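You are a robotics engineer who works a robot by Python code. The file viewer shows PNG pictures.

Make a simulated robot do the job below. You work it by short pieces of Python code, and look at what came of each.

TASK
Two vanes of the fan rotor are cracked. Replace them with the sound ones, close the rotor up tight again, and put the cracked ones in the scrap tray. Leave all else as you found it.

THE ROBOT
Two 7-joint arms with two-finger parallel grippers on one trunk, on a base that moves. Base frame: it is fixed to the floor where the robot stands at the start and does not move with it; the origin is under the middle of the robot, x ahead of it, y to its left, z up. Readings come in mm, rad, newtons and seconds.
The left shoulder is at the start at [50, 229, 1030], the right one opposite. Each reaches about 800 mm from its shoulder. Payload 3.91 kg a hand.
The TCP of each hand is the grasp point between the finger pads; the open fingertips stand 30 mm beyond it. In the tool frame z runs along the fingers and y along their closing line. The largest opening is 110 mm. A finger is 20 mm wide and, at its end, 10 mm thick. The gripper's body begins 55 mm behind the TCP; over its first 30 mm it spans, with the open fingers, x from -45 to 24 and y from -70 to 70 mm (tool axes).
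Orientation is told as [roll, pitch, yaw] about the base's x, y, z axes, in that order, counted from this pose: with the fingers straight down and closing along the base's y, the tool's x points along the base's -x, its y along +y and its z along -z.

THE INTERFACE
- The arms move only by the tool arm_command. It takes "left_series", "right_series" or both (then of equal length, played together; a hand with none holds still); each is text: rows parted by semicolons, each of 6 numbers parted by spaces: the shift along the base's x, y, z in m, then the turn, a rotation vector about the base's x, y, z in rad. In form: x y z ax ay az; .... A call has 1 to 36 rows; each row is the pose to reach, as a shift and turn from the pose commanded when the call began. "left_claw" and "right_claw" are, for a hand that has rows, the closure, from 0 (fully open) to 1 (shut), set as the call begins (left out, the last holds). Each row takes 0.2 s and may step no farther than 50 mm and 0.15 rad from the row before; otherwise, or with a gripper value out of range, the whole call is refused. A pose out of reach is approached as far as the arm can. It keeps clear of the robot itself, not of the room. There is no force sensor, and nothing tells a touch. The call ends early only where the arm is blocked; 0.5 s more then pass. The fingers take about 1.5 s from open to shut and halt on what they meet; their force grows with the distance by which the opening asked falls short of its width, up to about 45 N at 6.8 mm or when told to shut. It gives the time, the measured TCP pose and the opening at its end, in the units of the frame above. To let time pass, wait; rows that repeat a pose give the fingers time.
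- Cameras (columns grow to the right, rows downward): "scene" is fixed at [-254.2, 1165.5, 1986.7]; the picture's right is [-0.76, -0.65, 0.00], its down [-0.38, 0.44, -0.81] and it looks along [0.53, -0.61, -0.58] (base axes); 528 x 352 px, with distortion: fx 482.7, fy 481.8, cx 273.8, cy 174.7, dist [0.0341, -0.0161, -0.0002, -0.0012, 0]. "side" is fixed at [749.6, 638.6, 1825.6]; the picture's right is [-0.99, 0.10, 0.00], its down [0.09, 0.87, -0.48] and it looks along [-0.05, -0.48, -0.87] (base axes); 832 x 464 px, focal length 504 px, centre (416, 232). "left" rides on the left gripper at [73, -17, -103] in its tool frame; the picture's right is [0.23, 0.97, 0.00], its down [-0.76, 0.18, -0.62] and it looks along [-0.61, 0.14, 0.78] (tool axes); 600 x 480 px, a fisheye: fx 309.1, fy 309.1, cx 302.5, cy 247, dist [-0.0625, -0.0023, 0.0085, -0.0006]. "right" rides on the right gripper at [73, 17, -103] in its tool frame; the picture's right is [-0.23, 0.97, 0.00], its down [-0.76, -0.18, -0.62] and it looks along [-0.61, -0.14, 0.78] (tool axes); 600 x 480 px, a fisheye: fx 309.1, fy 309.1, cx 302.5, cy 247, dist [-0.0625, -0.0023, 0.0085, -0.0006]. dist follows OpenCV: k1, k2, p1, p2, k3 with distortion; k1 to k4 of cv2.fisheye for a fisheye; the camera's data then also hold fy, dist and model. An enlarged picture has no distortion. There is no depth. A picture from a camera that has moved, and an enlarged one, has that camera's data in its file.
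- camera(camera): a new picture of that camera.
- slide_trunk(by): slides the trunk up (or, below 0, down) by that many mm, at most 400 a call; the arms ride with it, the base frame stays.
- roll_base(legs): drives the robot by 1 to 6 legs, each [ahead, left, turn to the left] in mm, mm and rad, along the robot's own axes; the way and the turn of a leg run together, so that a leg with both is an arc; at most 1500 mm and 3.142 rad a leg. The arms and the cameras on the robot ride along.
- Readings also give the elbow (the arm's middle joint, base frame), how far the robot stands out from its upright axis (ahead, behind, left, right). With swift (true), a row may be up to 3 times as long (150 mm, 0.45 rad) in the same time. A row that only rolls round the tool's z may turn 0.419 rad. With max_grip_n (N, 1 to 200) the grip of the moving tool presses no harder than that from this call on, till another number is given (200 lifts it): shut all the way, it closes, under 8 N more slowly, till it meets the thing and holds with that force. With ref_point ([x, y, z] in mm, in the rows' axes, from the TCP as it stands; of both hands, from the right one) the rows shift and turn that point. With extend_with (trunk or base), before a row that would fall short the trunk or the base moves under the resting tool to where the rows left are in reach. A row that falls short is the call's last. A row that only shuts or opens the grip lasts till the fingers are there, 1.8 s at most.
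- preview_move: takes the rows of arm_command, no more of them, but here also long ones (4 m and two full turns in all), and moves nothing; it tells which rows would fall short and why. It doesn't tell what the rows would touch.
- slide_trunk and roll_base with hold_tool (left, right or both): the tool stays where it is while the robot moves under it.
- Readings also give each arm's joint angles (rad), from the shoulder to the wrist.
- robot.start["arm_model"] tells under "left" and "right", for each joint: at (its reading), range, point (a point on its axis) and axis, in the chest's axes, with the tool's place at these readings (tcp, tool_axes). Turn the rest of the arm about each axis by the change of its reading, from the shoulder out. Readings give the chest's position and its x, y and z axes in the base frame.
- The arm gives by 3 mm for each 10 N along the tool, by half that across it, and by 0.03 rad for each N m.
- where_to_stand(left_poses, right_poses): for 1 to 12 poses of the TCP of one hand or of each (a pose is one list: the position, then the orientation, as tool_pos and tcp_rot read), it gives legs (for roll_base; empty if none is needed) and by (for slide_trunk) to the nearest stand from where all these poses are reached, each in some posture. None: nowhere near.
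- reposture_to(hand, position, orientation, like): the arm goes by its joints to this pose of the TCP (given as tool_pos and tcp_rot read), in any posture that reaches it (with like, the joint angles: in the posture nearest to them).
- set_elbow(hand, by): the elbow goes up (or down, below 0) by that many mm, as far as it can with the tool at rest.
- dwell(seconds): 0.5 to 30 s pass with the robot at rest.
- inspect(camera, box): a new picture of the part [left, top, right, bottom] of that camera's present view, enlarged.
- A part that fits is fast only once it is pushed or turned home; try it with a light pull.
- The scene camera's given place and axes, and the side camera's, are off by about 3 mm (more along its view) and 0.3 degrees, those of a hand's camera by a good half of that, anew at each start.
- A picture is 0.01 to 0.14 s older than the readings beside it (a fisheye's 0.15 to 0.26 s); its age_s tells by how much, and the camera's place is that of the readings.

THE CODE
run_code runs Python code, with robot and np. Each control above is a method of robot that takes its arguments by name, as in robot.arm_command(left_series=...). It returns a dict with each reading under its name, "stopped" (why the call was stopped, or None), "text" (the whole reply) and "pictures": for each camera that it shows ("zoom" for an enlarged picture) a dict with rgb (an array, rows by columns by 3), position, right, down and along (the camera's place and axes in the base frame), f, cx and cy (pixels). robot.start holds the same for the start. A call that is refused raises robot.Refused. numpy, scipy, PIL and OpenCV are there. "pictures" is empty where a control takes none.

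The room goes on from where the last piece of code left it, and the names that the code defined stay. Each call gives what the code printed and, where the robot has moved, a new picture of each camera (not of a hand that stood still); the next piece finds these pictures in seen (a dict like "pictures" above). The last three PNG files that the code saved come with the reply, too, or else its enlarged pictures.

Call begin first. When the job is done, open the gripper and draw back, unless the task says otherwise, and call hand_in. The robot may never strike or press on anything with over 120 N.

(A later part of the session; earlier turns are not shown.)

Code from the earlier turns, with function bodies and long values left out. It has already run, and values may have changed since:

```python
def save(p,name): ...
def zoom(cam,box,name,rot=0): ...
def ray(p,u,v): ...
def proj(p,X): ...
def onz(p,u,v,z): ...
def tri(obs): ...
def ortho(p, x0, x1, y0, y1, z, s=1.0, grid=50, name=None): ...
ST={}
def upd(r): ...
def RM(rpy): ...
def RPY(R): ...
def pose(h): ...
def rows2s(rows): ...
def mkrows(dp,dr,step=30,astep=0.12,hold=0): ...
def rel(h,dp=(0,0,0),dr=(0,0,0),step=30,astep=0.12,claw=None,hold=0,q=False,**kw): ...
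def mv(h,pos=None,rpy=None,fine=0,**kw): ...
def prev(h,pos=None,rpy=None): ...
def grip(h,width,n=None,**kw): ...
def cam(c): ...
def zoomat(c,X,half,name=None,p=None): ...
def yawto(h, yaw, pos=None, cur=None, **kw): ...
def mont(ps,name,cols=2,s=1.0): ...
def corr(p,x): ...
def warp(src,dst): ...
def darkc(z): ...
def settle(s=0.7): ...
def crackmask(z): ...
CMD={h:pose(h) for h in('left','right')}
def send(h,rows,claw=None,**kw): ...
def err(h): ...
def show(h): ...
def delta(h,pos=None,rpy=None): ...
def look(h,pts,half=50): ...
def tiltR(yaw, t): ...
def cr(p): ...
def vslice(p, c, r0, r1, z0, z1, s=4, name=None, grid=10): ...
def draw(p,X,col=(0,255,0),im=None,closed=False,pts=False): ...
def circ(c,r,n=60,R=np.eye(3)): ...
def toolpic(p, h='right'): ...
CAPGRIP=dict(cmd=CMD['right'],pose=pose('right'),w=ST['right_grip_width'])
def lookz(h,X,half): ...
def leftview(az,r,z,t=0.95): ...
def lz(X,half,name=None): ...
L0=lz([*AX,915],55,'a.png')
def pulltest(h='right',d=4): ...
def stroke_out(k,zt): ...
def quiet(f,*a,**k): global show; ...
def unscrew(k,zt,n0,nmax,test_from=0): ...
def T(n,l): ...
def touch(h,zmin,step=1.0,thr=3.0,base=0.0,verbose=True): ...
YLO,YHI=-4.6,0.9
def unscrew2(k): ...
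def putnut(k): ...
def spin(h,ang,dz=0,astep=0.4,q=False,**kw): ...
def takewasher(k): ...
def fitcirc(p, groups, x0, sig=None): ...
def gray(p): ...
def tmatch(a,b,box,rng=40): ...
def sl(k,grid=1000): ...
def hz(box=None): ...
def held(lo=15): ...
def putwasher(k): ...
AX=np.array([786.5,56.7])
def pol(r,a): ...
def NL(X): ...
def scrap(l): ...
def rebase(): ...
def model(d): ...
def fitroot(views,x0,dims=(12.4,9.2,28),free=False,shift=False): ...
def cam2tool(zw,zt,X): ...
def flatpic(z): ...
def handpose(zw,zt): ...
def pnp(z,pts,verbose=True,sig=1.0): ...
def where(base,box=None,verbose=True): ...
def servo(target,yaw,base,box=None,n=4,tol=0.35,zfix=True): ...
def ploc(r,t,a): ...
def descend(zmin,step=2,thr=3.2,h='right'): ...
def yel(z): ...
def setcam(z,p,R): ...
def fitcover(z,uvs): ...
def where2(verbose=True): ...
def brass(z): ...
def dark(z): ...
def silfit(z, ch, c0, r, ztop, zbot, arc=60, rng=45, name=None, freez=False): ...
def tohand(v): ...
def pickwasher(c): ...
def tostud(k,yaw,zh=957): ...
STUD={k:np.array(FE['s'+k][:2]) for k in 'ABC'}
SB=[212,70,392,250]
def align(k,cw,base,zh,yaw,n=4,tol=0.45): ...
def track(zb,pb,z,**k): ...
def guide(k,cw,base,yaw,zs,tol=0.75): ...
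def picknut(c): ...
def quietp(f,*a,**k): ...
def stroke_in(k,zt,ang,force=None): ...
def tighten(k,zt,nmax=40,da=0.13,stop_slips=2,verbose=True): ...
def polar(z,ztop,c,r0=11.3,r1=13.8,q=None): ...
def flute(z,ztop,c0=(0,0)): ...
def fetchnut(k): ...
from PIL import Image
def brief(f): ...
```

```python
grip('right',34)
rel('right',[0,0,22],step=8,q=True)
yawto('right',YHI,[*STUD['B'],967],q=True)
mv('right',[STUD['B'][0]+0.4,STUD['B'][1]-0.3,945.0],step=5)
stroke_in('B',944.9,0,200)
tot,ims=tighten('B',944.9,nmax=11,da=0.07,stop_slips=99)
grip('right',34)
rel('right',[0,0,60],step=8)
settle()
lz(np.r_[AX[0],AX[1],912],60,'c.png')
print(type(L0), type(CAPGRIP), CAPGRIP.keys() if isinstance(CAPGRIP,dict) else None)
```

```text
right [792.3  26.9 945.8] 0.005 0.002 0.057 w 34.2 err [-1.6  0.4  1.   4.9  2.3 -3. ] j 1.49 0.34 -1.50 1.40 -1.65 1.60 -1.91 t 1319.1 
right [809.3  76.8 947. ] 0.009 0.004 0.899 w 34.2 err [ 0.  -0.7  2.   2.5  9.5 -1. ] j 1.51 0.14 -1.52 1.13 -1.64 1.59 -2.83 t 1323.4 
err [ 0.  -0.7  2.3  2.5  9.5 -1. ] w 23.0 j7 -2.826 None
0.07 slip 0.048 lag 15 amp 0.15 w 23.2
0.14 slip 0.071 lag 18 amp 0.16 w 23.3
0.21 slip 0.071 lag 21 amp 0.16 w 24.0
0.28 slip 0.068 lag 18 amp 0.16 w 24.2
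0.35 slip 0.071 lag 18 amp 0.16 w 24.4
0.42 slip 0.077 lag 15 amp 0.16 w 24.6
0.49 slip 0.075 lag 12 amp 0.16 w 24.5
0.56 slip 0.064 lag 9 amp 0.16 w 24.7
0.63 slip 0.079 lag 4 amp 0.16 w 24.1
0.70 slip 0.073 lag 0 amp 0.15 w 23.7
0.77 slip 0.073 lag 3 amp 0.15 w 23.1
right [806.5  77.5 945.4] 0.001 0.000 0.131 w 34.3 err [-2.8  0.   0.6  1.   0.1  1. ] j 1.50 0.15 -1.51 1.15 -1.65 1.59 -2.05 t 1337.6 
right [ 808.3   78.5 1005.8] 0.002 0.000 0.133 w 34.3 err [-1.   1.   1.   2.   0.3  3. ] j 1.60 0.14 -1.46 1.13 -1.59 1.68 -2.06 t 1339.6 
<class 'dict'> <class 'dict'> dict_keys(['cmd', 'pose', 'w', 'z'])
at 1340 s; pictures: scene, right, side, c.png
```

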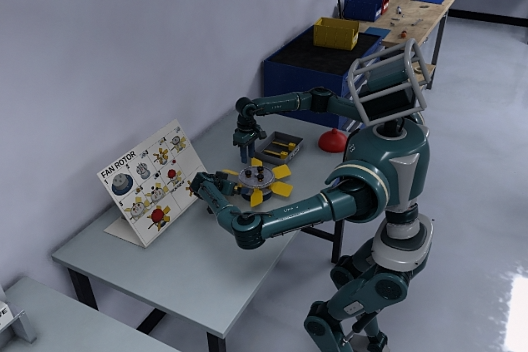

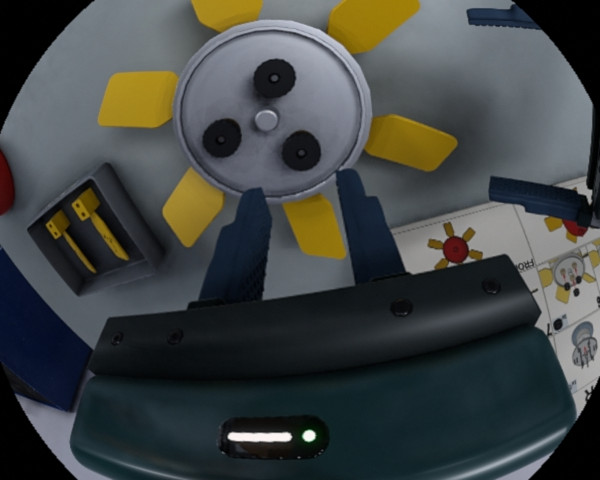

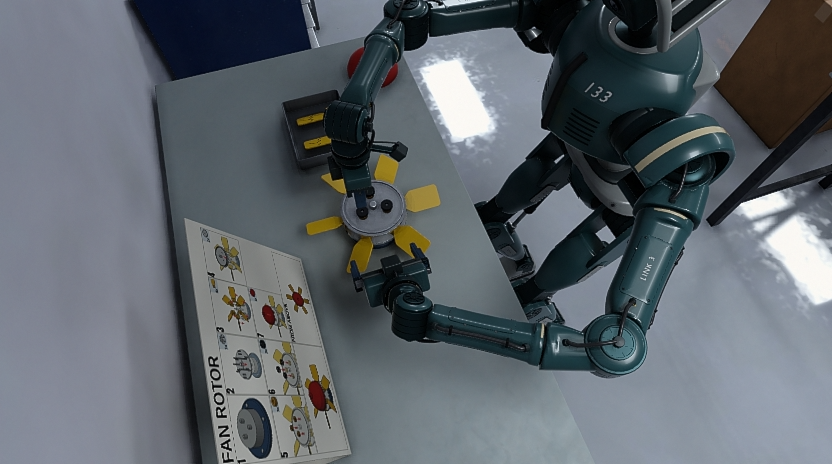

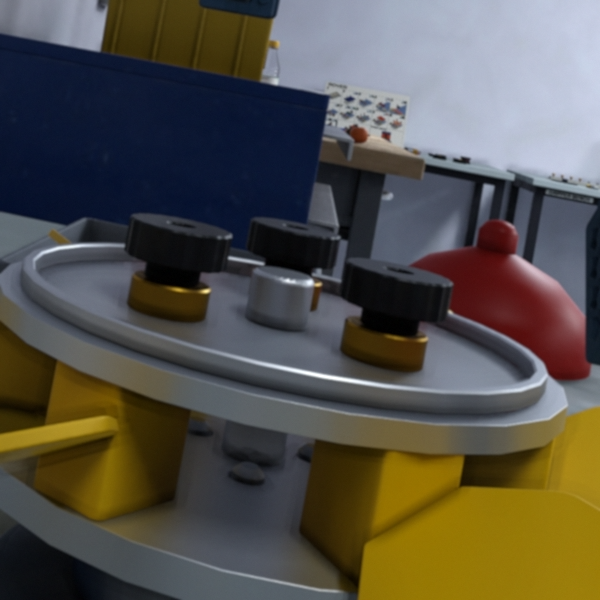

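```python
print(CAPGRIP['cmd'],CAPGRIP['pose'],CAPGRIP['w'])
mv('right',[800,60,1060],step=15,q=True)
yawto('right',-0.3,[765,-440,1060],claw=1-48/110,q=True)
mv('right',[765,-440,960],step=14)
settle()
z=hz(SB)
print(CAPGRIP['z']['rgb'].shape, CAPGRIP['z']['f'], z['f'])
mont([z['rgb'],CAPGRIP['z']['rgb']],'a.png')
lz(np.r_[765,-440,900],110,'c.png')
```

```text
(array([786.2,  56.1, 996.5]), array([[-1. ,  0.3,  0. ],
       [ 0.3,  1. ,  0. ],
       [ 0. ,  0. , -1. ]])) (array([785.5,  56.7, 997.6]), array([[-1. ,  0.3, -0. ],
       [ 0.3,  1. , -0. ],
       [-0. , -0. , -1. ]])) 24.6
right [ 763.5 -441.   959.6] 0.005 0.001 -0.303 w 48.4 err [-1.5 -1.  -0.4  5.1 -0.5 -3. ] j 1.44 1.54 -1.44 1.71 -1.57 1.56 -2.44 t 1347.5 
(600, 600, 3) 399.8 852.7
at 1348 s; pictures: scene, right, side, a.png, c.png
```

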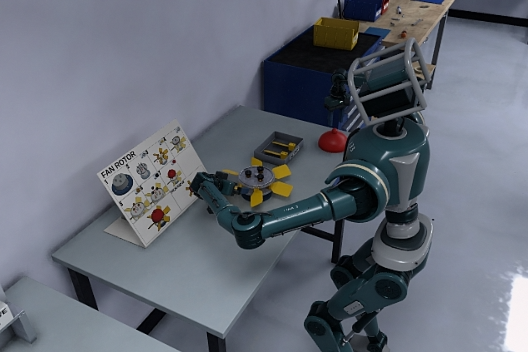

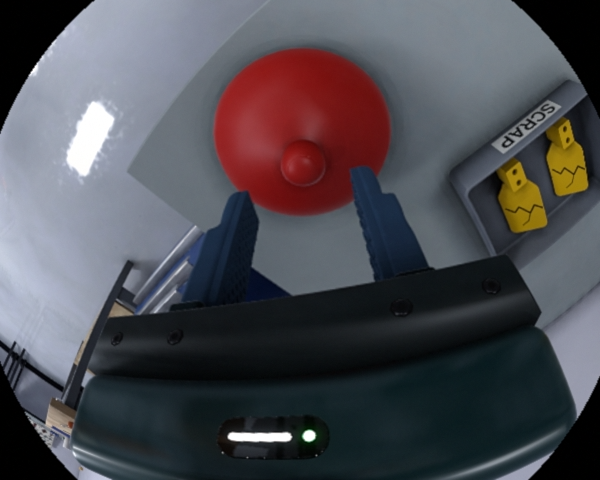

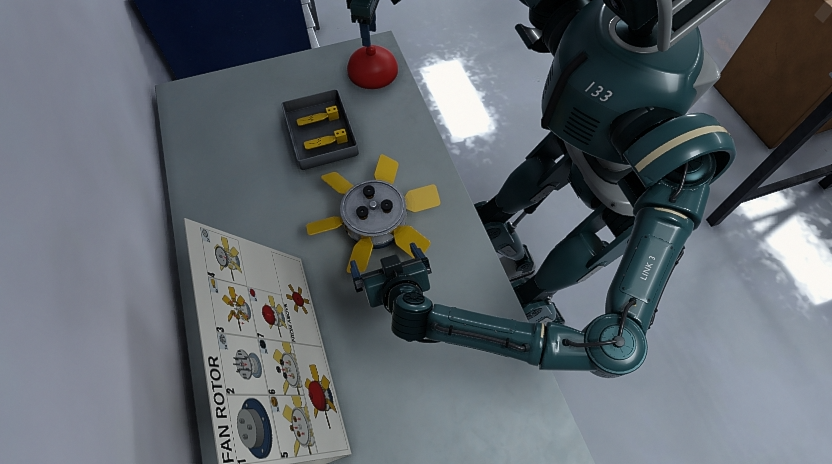

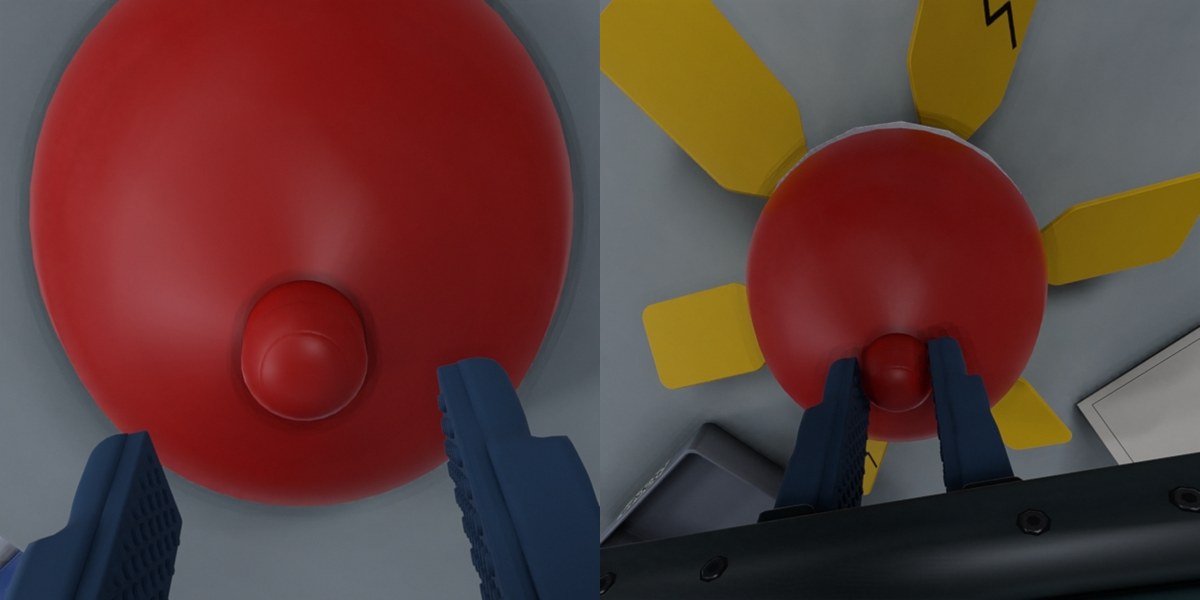

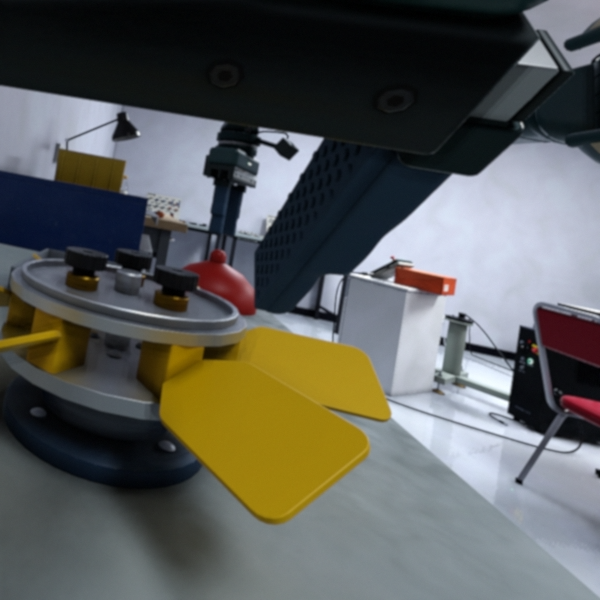

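```python
mv('right',[765,-440,917],step=6)
settle()
z=hz([130,0,470,340])
c0=CAPGRIP['z']
print({k:(np.round(v,3) if k!='rgb' else None) for k,v in c0.items()})
print({k:(np.round(v,3) if k!='rgb' else None) for k,v in z.items()})
brief(hz); brief(toolpic); brief(silfit)
mont([z['rgb'],c0['rgb']],'a.png')
```

```text
right [ 764.3 -441.2  917.7] 0.005 0.000 -0.303 w 48.4 err [-0.7 -1.2  0.7  4.8 -1.5 -3. ] j 1.35 1.53 -1.49 1.69 -1.59 1.44 -2.44 t 1350.1 
{'position': array([ 723.4,   92.9, 1100.5]), 'right': array([ 0.5,  0.9, -0. ]), 'down': array([ 0.7, -0.4,  0.6]), 'along': array([ 0.5, -0.3, -0.8]), 'f': np.float64(399.8), 'cx': np.float64(297.2), 'cy': np.float64(438.5), 'age_s': np.float64(0.208), 'rgb': None}
{'position': array([ 700.5, -403.4, 1021.5]), 'right': array([0.5, 0.9, 0. ]), 'down': array([ 0.7, -0.4,  0.6]), 'along': array([ 0.5, -0.3, -0.8]), 'f': np.float64(316.6), 'cx': np.float64(306.4), 'cy': np.float64(462.2), 'age_s': np.float64(0.221), 'rgb': None}
hz : robot inspect|self 'right' box J BOX ('camera', 'box') CALL; =z upd z CALL; z 'pictures' [] 'zoom' []
toolpic : dict p CALL; =q, h 'right' bool(==) J 1 J -1 =s np array|self -0.6072 -0.1415 s * 0.7818 CALL; =al np array|self -0.227 s * 0.9739 0 CALL; =ri, al np linalg norm|self al CALL; /= =al, ri al, ri al @ * -= =ri, ri np linalg norm|self ri CALL; /= =ri np array|self 73 17 s * -103.0 CALL; q 'position' =None al, q 'along' =None ri, q 'right' =None np cross|self al, ri CALL; q 'down' =None h 'right' bool(==) J corr q CR CALL; q
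silfit : 0 ('map_coordinates', 'gaussian_filter') =map_coordinates =gaussian_filter flatpic z CALL; =q gaussian_filter ch z CALL; 1.0 CALL; =im np array|self c0 0.0 float CALL; =c np arctan2|self q 'position' [] 1 [] neg q 'position' [] 0 [] neg CALL; =v0 np radians|self np linspace|self arc neg arc 41 CALL; CALL; =an np r_ v0, an + v0 np pi + an + [] =A np r_ np full|self 41 ztop CALL; np full|self 41 zbot CALL; [] =Z A Z <code object pts at 0x7f1815b05b30, file "code89", line 13> =pts enumerate rng 12 6 CALL; =it =k proj q pts c r CALL; CALL; =P proj q pts c r CALL; 0.05 np stack|self np sin|self A CALL; neg np cos|self A CALL; 0 A * 1 CALL; * + CALL; P - =tg np stack|self tg None None 1 [] tg None None 0 [] neg 1 CALL; =n n np linalg norm|self n 1 ('axis',) CALL; None None None [] /= =n n np sign|self proj q pts c r 1 + CALL; CALL; P - n * sum|self 1 CALL; CALL; None None None [] *= =n np arange|self k neg k 0.01 + 0.5 CALL; =s P None None None None None [] s None None None None [] n None None None None None [] * + =U map_coordinates im U (Ellipsis, 1) [] U (Ellipsis, 0) [] 1 'nearest' ('order', 'mode') CALL; =v v None None 2 None [] v None None None -2 [] - neg =g g argmax|self 1 CALL; =j P s 1 -1 j [] None None None [] n * + =E g max|self 1 CALL; 0.25 np median|self g max|self 1 CALL; CALL; * > =w E freez n pts q r w <code object f at 0x7f1815b74f30, file "code89", line 19> =f least_squares f c 0 [] c 1 [] r c 2 [] 'cauchy' 1.5 ('loss', 'f_scale') CALL; =sol np array|self sol x 0 [] sol x 1 [] freez J sol x 3 [] J 0 CALL; =c sol x 2 [] =rr J np median|self np abs|self sol fun CALL; CALL; =res draw q circ c 0 [] c 1 [] ztop, c 2 [] + rr CALL; CALL; =out draw q circ c 0 [] c 1 [] zbot, c 2 [] + rr CALL; (0, 200, 255) out CALL; =out print 'fit' c round|self 2 CALL; tolist|self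 CALL; 'r %.2f res %.2f' rr res % CALL; c rr res out
at 1351 s; pictures: scene, right, side, a.png
```

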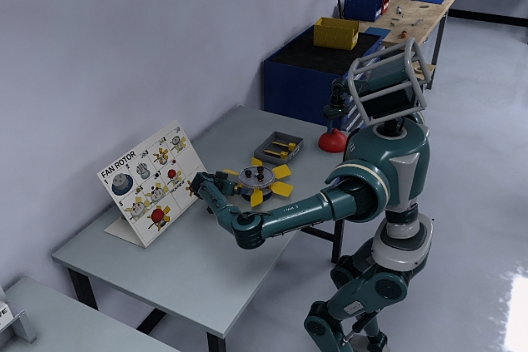

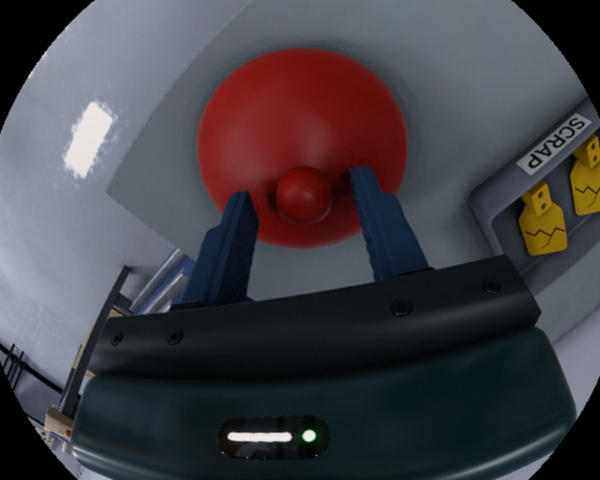

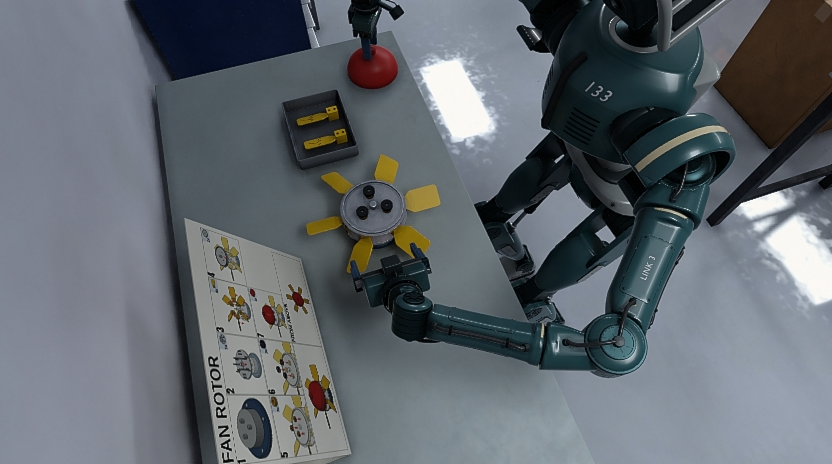

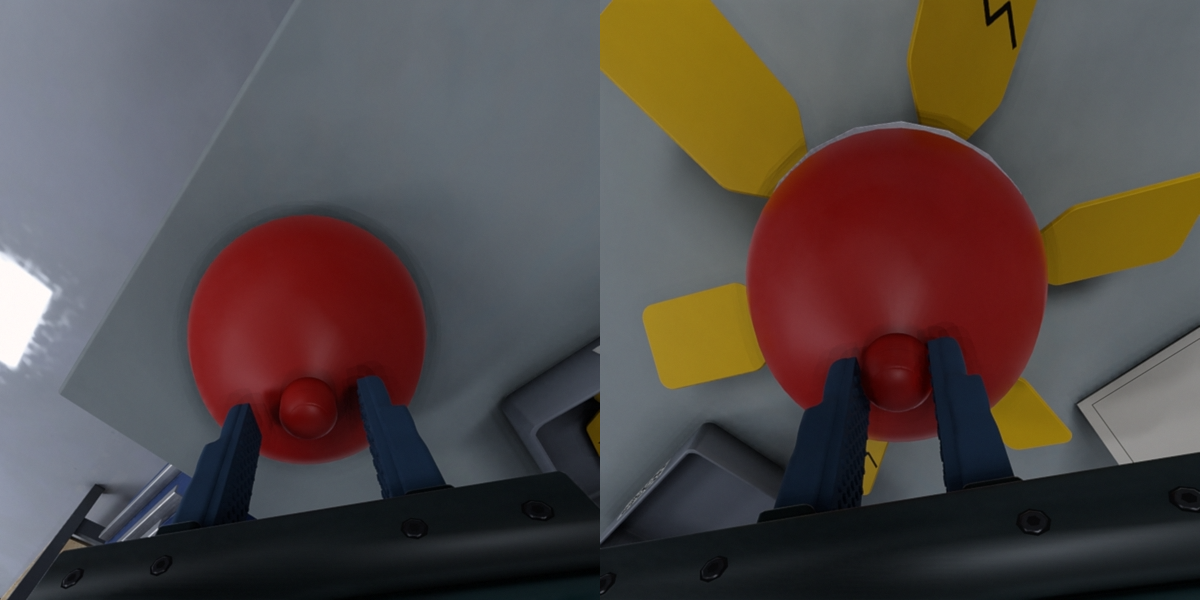

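```python
import cv2
def like(z,ref):
    s=ref['f']/z['f']
    M=np.array([[s,0,ref['cx']-s*z['cx']],[0,s,ref['cy']-s*z['cy']]])
    return cv2.warpAffine(z['rgb'],M,(ref['rgb'].shape[1],ref['rgb'].shape[0]),flags=cv2.INTER_CUBIC)
def redm(im):
    f=im.astype(float); return (f[...,0]-1.6*f[...,1]>12)&(f[...,0]>35)
def ext(im):
    m=redm(im); n,lab,st,_=cv2.connectedComponentsWithStats(m.astype(np.uint8)); k=1+np.argmax(st[1:,4]); m=lab==k
    ys,xs=np.nonzero(m); return xs.min(),xs.max(),ys.min(),ys.max()
CB=[150,25,450,290]
z=hz(CB); a=like(z,c0); print(ext(a),ext(c0['rgb']))
grip('right',0,40); settle()
z=hz(CB); b=like(z,c0); print(ext(b))
mont([b,c0['rgb']],'a.png')
```

```text
(np.int64(147), np.int64(447), np.int64(126), np.int64(439)) (np.int64(147), np.int64(447), np.int64(129), np.int64(439))
right [ 764.5 -440.9  917.7] 0.005 0.000 -0.303 w 24.6 err [-0.5 -0.9  0.7  4.8 -1.5 -3. ] j 1.35 1.53 -1.49 1.69 -1.59 1.44 -2.44 t 1352.0 
(np.int64(145), np.int64(444), np.int64(127), np.int64(439))
at 1353 s; pictures: scene, right, side, a.png
```

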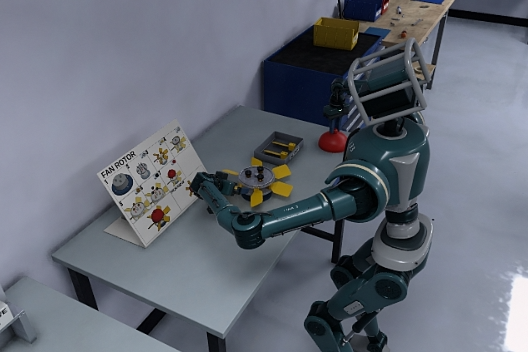

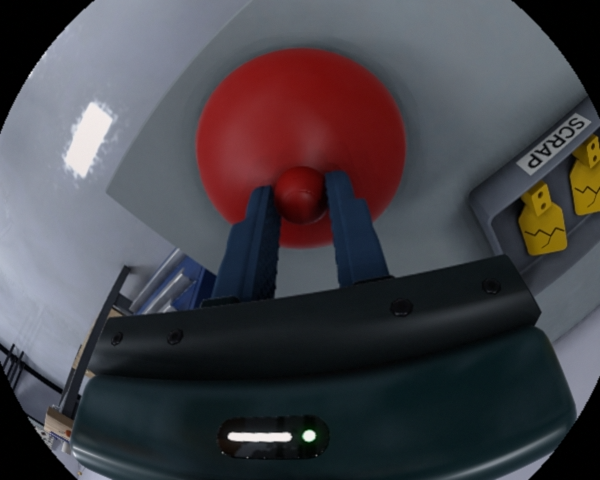

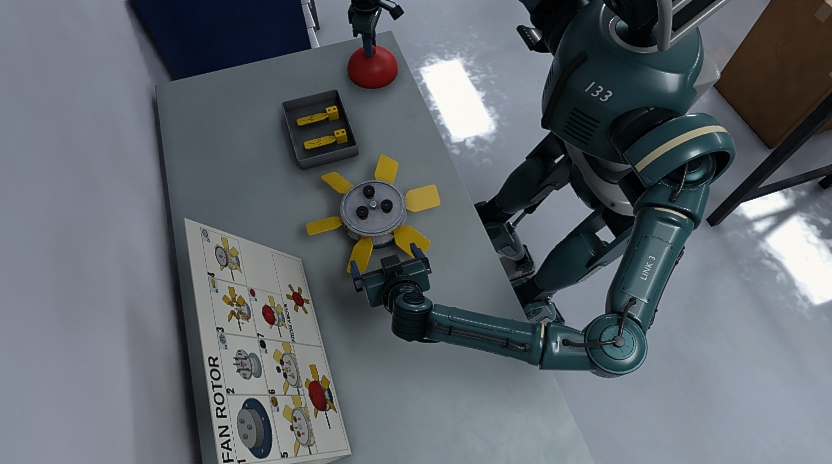

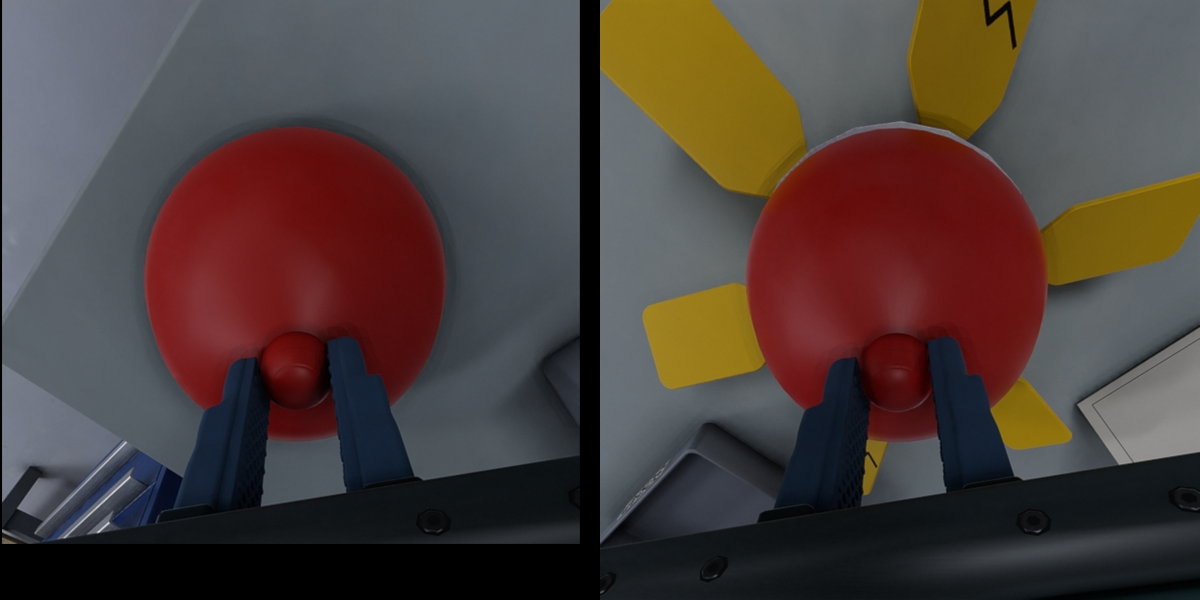

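```python
mv('right',[765,-440,940],step=5,q=True); held()
mv('right',[765,-440,1076],step=14,q=True); held()
mv('right',[786.4,56.3,1076],step=20,q=True); held()
mv('right',[786.4,56.3,1026],step=7)
settle()
z=hz(CB); b=like(z,c0); print(ext(b))
mont([b,c0['rgb']],'a.png')
lz(np.r_[AX[0],AX[1],912],85,'c.png')
```

```text
Traceback (most recent call last):
  File "code133", line 2, in <module>
    mv('right',[765,-440,1076],step=14,q=True); held()
                                                ~~~~^^
  File "code47", line 4, in held
    if w<lo: raise Exception('lost the part, width %.1f'%w)
             ^^^^^^^^^^^^^^^^^^^^^^^^^^^^^^^^^^^^^^^^^^^^^^
Exception: lost the part, width 0.1
at 1357 s; pictures: scene, right, side
```

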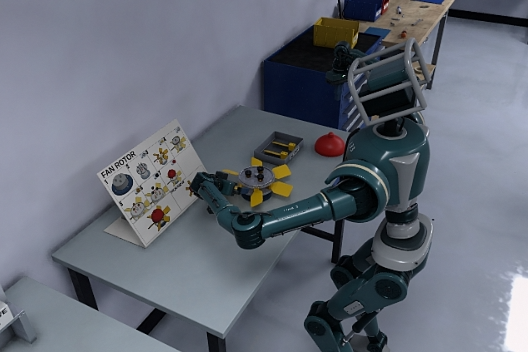

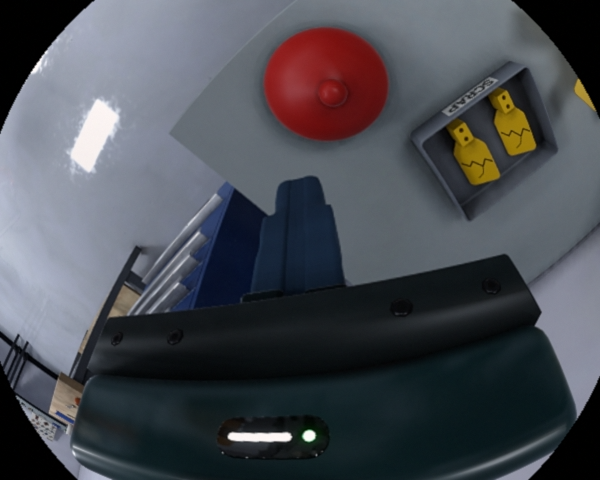

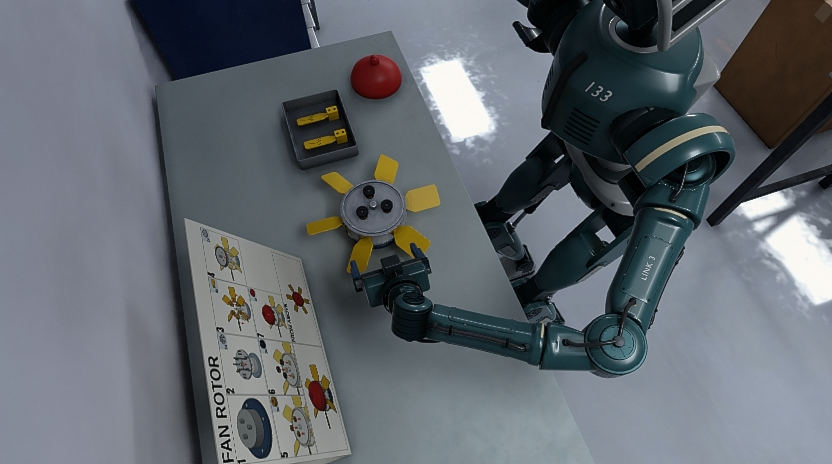

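```python
grip('right',50)
settle()
z=hz([245,5,405,165]); Image.fromarray(z['rgb']).save('a.png')
zz=z
zl=lz(np.r_[760,-405,880],70,'c.png')
brief(lz); brief(onz); brief(zoomat)
zsd=robot.inspect(camera='side',box=[335,35,415,115])['pictures']['zoom']; Image.fromarray(zsd['rgb']).save('b.png')
```

```text
right [ 762.9 -438.2 1078.8] 0.005 0.000 -0.303 w 50.5 err [-2.1  1.8  2.8  4.8 -1.5 -3. ] j 1.57 1.47 -1.20 1.64 -1.54 1.94 -2.44 t 1357.5 
lz : zoomat 'left' X, half CALL; =z dict z CALL; =z np asarray|self z 'rgb' [] CALL; shape None 2 =H, Wd np ascontiguousarray|self np asarray|self z 'rgb' [] CALL; None None -1 None None -1 [] CALL; z 'rgb' =None np array|self z 'right' [] CALL; neg z 'right' =None np array|self z 'down' [] CALL; neg z 'down' =None Wd 1 - z 'cx' [] - z 'cx' =None H 1 - z 'cy' [] - z 'cy' =None name J save z, name CALL; z
onz : ray p, u v CALL; =o, d o, d z, o 2 [] - * d 2 [] / +
zoomat : p J cam c CALL; =p proj p, X CALL; 0 [] =u, v np asarray|self p 'rgb' [] CALL; shape None 2 =H, W half, W * H / =hx min max u, hx CALL; W, hx - CALL; =u min max v, half CALL; H, half - CALL; =v robot inspect|self c int round u, hx - CALL; CALL; int round v, half - CALL; CALL; int round u, hx + CALL; CALL; int round v, half + CALL; CALL; ('camera', 'box') CALL; 'pictures' [] 'zoom' [] =z name J save z, name CALL; z
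at 1358 s; pictures: scene, right, side, a.png, c.png, b.png
```

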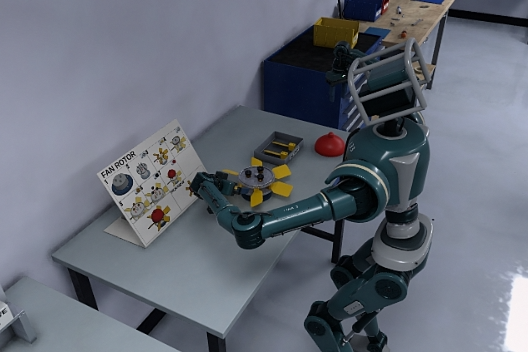

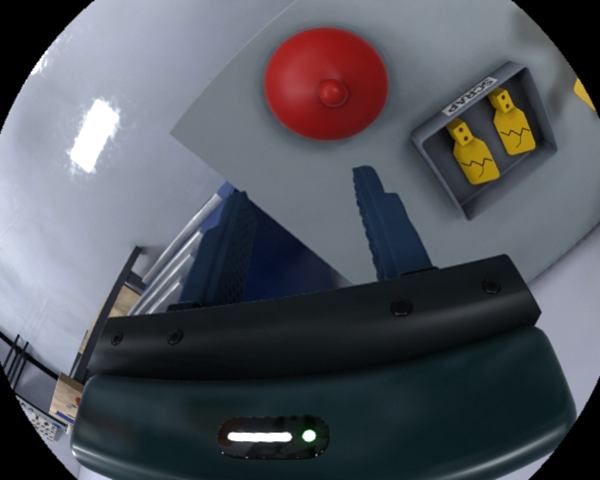

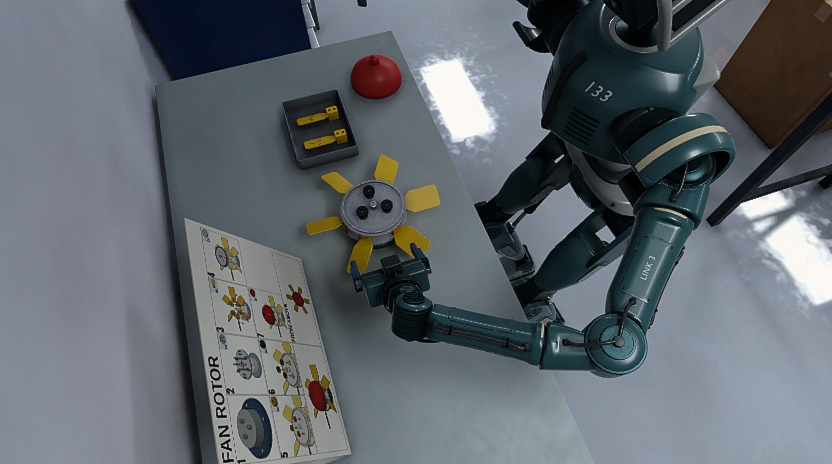

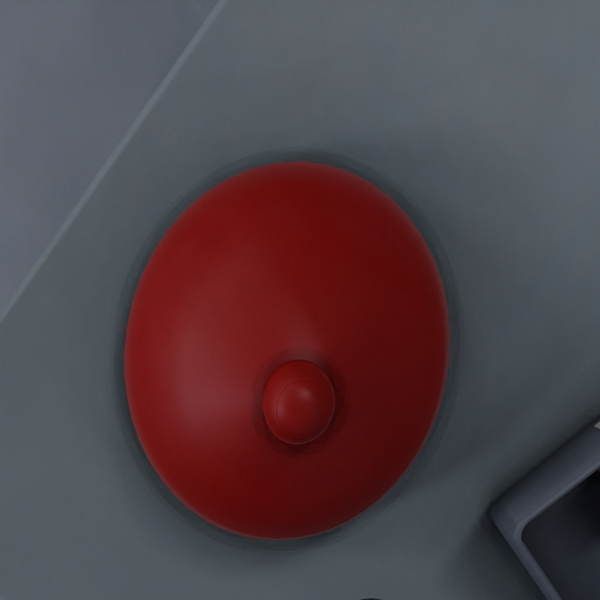

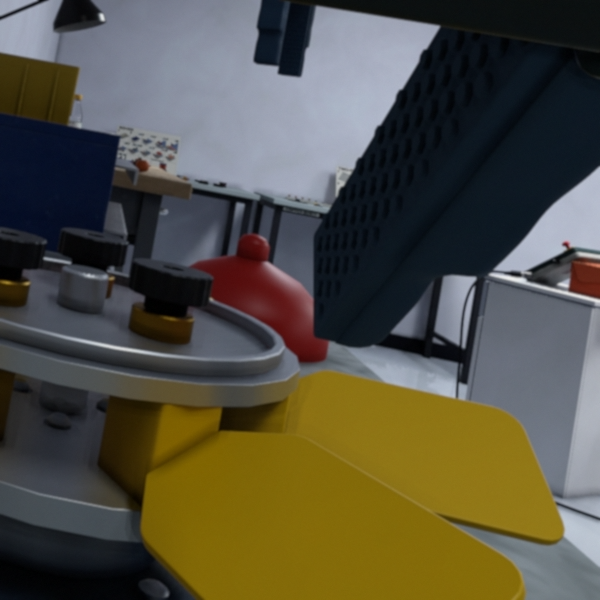

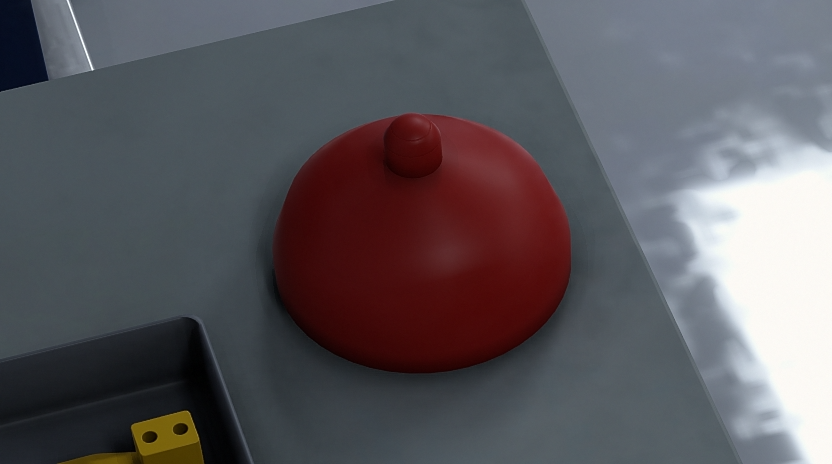

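```python
m=redm(zz['rgb']); n,lab,st,_=cv2.connectedComponentsWithStats(m.astype(np.uint8)); m=lab==1+np.argmax(st[1:,4])
cs,_=cv2.findContours(m.astype(np.uint8),cv2.RETR_EXTERNAL,cv2.CHAIN_APPROX_NONE); c=max(cs,key=len)[:,0,:]
from scipy.optimize import least_squares
for zr in (820,826,832):
    P=np.array([onz(zz,u,v,zr)[:2] for u,v in c[::6]])
    s=least_squares(lambda x:np.hypot(*(P-x[:2]).T)-x[2],[755,-405,72]); print(zr,s.x,np.std(s.fun))
zl=lz(np.r_[755,-405,890],16)
Image.fromarray(zl['rgb']).save('c.png')
print(zl['position'],zl['f'])
```

```text
820 [ 757.1 -401.1   72.5] 0.134749235019167
826 [ 756.2 -401.1   71.3] 0.13251335169473172
832 [ 755.2 -401.1   70.1] 0.13027746837030157
[720.1 337.3 956.8] 2238.2
at 1358 s; pictures: c.png
```

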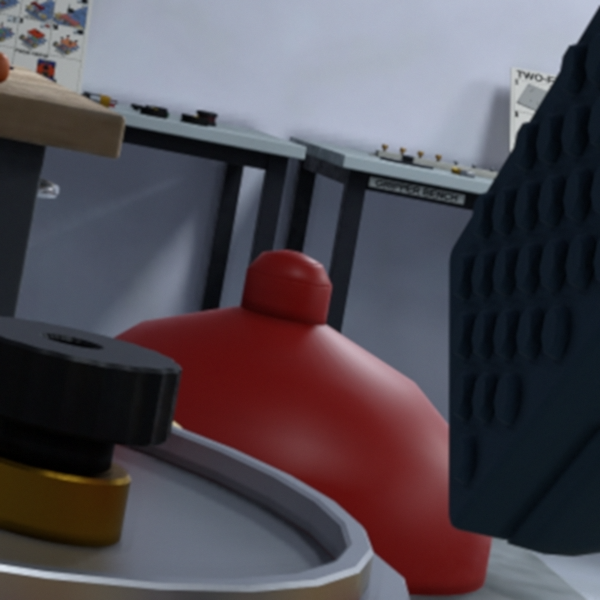

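```python
def ony(p,u,v,y):
    o,d=ray(p,u,v); return o+d*(y-o[1])/d[1]
for nm,(u,v) in dict(baseL=(242,306),baseR=(327,322),shL=(248,270),shR=(332,286),top=(291,250),rim=(486,586),dome1=(350,341),dome2=(418,385)).items():
    print(nm,ony(zl,u,v,-401))
```

```text
baseL [ 769.8 -401.   882.7]
baseR [ 744.2 -401.   883.7]
shL [ 769.9 -401.   894.1]
shR [ 744.6 -401.   894.9]
top [ 758.3 -401.   903.1]
rim [ 687.2 -401.   817.3]
dome1 [ 736.7 -401.   879.5]
dome2 [ 715.3 -401.   871.1]
at 1358 s; pictures: none, as the robot has not moved
```

```python
grip('right',36)
mv('right',[757.8,-401.3,945],step=14,q=True)
mv('right',[757.8,-401.3,936],step=4)
def capfit(zr=None,verbose=True):
    settle(); z=hz(CB)
    m=redm(z['rgb']); n,lab,st,_=cv2.connectedComponentsWithStats(m.astype(np.uint8)); m=lab==1+np.argmax(st[1:,4])
    cs,_=cv2.findContours(m.astype(np.uint8),cv2.RETR_EXTERNAL,cv2.CHAIN_APPROX_NONE); c=max(cs,key=len)[:,0,:]
    q=flatpic(z)
    hzz=ST['right_tool_pos'][2]
    if zr is None: zr=822-hzz
    P=np.array([onz(q,u,v,zr)[:2] for u,v in c[::3]])
    s=least_squares(lambda x:np.hypot(*(P-x[:2]).T)-x[2],[0,0,72],loss='cauchy',f_scale=0.3)
    if verbose: print('cap in hand',s.x.round(2).tolist(),'zr %.1f'%zr,'w',ST['right_grip_width'])
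    return s.x,z
x,z=capfit()
zk=hz([252,120,352,220]); mont([z['rgb'],zk['rgb']],'a.png')
lz(np.r_[757,-401,895],16,'c.png')
```

```text
right [ 762.8 -438.3 1078.8] 0.003 0.000 -0.303 w 35.5 err [-2.2  1.7  2.8  2.9 -0.9 -3. ] j 1.57 1.47 -1.20 1.64 -1.54 1.94 -2.44 t 1359.0 
right [ 756.1 -400.9  937.3] 0.005 0.000 -0.303 w 35.5 err [-1.7  0.4  1.3  4.8 -1.5 -3. ] j 1.29 1.51 -1.36 1.81 -1.60 1.51 -2.31 t 1362.4 
cap in hand [4.1, -1.9, 73.7] zr -115.3 w 35.5
at 1363 s; pictures: scene, right, side, a.png, c.png
```

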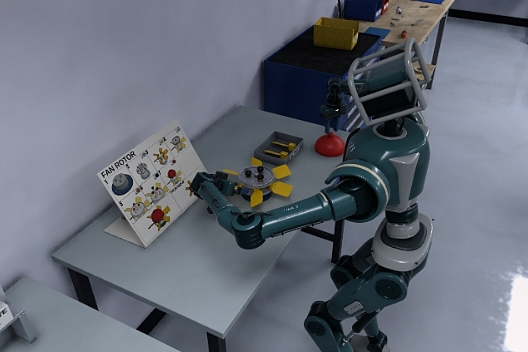

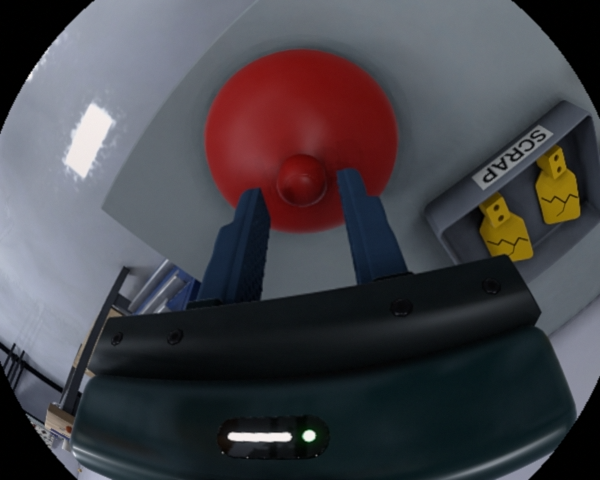

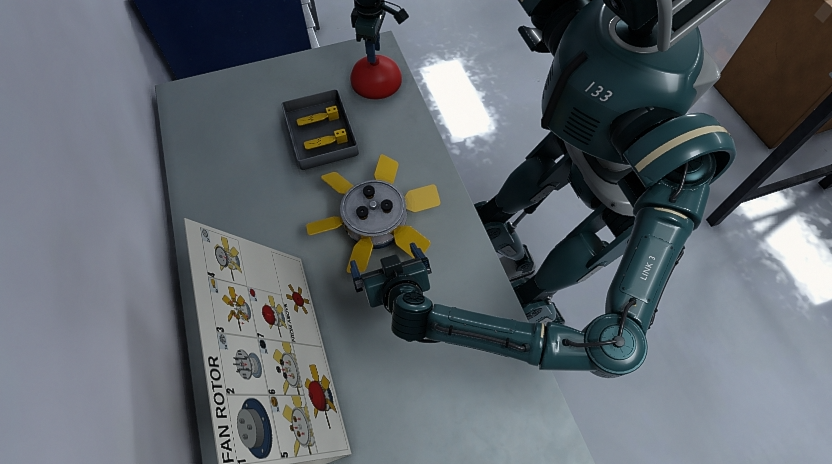

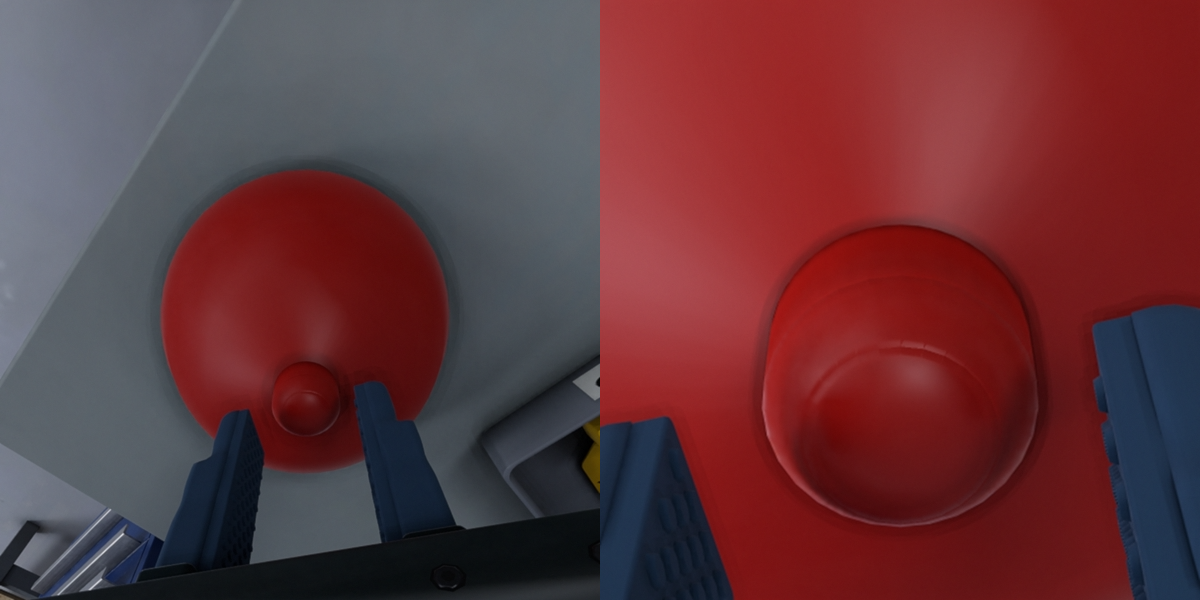

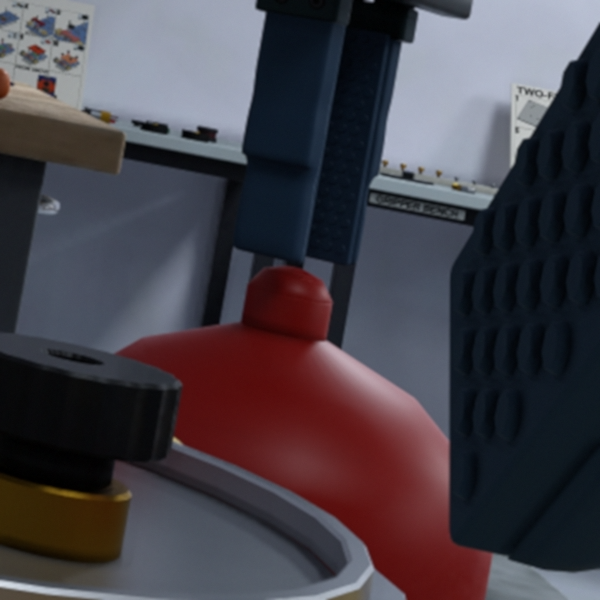

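```python
q=flatpic(zk); hzz=ST['right_tool_pos'][2]
base=[(297,225),(240,238),(200,272),(360,240),(400,275)]
top=[(163,400),(438,400),(300,525),(185,470),(412,475),(230,508),(365,510)]
def fitk(q,base,top,hzz):
    def f(x):
        Pb=np.array([onz(q,u,v,883-hzz+x[3])[:2] for u,v in base]); Pt=np.array([onz(q,u,v,894.5-hzz+x[3])[:2] for u,v in top])
        return np.r_[np.hypot(*(Pb-x[:2]).T)-x[2],np.hypot(*(Pt-x[:2]).T)-x[2],x[3]*1.0]
    s=least_squares(f,[0,0,13,0]); print(s.x,s.fun); return s.x
kx=fitk(q,base,top,hzz)
print(tohand(kx[0],kx[1],0))
```

```text
[ 1.2 -0.5 13.1  0. ] [ 0.2  0.2 -0.1  0.  -0.3 -0.1  0.1 -0.   0.1  0.1  0.  -0.   0. ]
Traceback (most recent call last):
  File "code138", line 10, in <module>
    print(tohand(kx[0],kx[1],0))
          ~~~~~~^^^^^^^^^^^^^^^
TypeError: tohand() takes 1 positional argument but 3 were given
at 1363 s; pictures: none, as the robot has not moved
```

```python
rel('right',tohand([1.0,-0.4,0]),q=True)
grip('right',32)
p=CMD['right'][0].copy()
mv('right',[p[0],p[1],918],step=4)
descend(911,1,2.6)
settle()
zk=hz([252,140,352,240]); Image.fromarray(zk['rgb']).save('a.png')
lz(np.r_[757,-401,895],16,'c.png'); print(CMD['right'][0])
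```

```text
right [ 759.  -402.1  936.5] 0.004 0.001 -0.304 w 32.4 err [ 0.4 -0.1  0.5  4.1 -0.2 -4. ] j 1.29 1.51 -1.36 1.80 -1.60 1.51 -2.31 t 1364.1 
right [ 756.9 -401.9  920.5] 0.004 0.001 -0.304 w 32.4 err [-1.7  0.1  2.5  4.1 -0.2 -4. ] j 1.26 1.50 -1.38 1.80 -1.61 1.46 -2.31 t 1365.4 
917.0:1.0 916.0:0.6 915.0:1.7 914.0:1.0 913.0:-0.3 912.0:-0.1 911.0:0.9
right [ 758.5 -400.7  911.9] 0.005 0.001 -0.303 w 32.4 err [-0.1  1.3  0.9  5.1 -0.5 -3. ] j 1.25 1.50 -1.39 1.79 -1.62 1.44 -2.31 t 1369.2 
[ 758.6 -402.   911. ]
at 1370 s; pictures: scene, right, side, a.png, c.png
```

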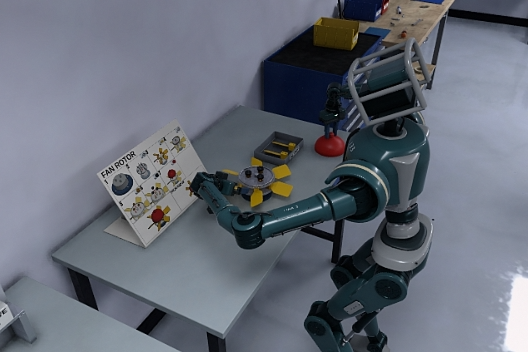

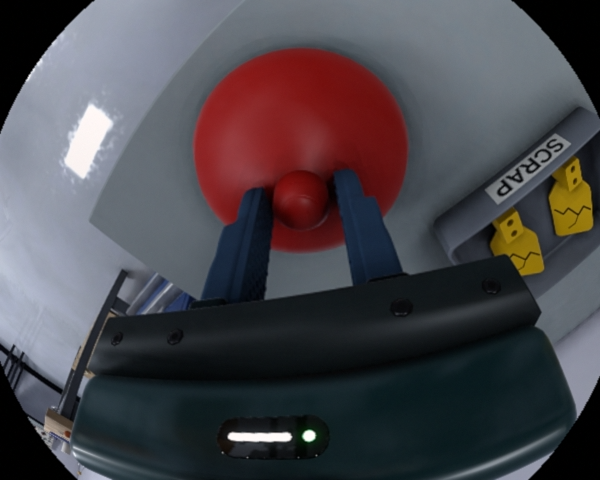

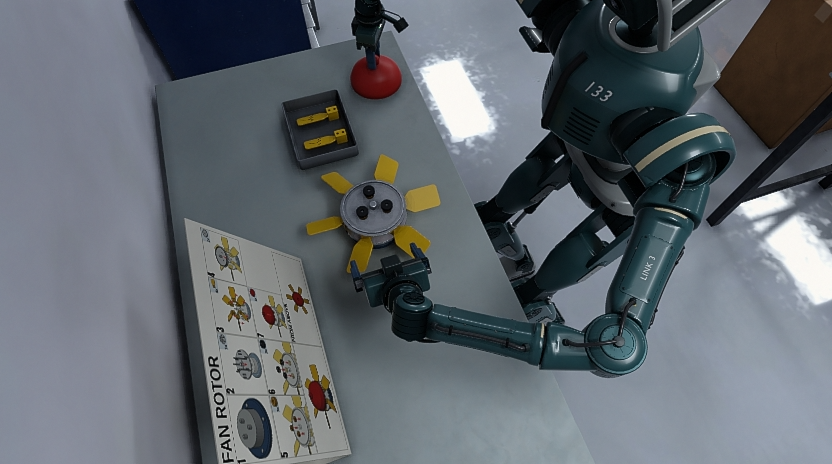

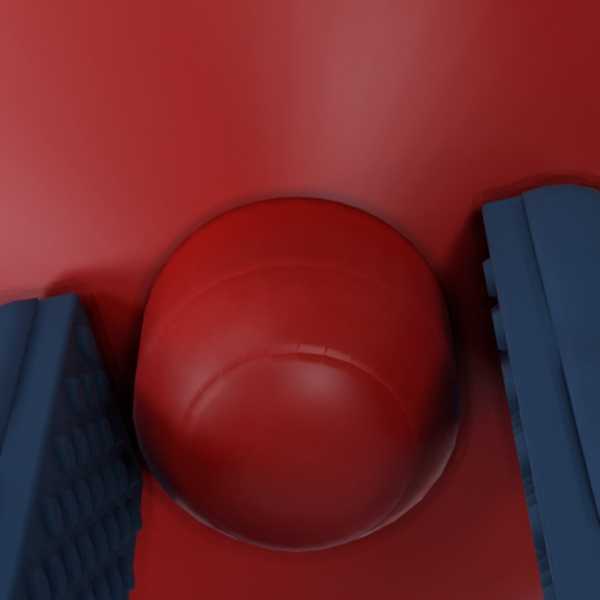

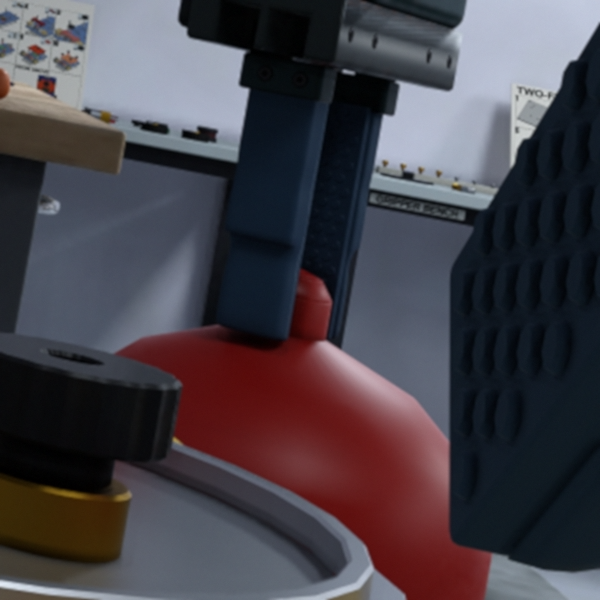

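```python
rel('right',[0,0,0.7],q=True)
grip('right',0,40)
def knobm():
    settle(0.5); z=hz(CB); b=like(z,c0)
    m=redm(b); n,lab,st,ce=cv2.connectedComponentsWithStats(m.astype(np.uint8)); k=1+np.argmax(st[1:,4])
    print('t %.1f'%ST['time'] if 'time' in ST else '', 'z',ST['right_tool_pos'][2],'w',ST['right_grip_width'],'ext',[int(v) for v in ext(b)],'area',st[k,4],'c',ce[k].round(2))
    return b
b0=knobm()
rel('right',[0,0,9],step=2,q=True)
for i in range(4):
    b=knobm(); robot.dwell(seconds=2)
mont([b0,b],'a.png')
lz(np.r_[757,-401,895],16,'c.png')
```

```text
right [ 758.3 -402.2  913.8] 0.002 -0.001 -0.305 w 24.5 err [-0.3 -0.2  2.1  1.6 -1.5 -5. ] j 1.25 1.50 -1.38 1.79 -1.62 1.44 -2.31 t 1371.2 
 z 913.8 w 24.5 ext [142, 447, 124, 442] area 69174 c [293.3 270.2]
 z 922.7 w 24.5 ext [142, 447, 124, 442] area 69053 c [293.3 270.2]
 z 922.6 w 24.5 ext [142, 447, 124, 442] area 69082 c [293.3 270.3]
 z 922.6 w 24.5 ext [142, 447, 124, 442] area 69108 c [293.4 270.3]
 z 922.6 w 24.5 ext [142, 447, 124, 442] area 69181 c [293.4 270.4]
at 1383 s; pictures: scene, right, side, a.png, c.png
```

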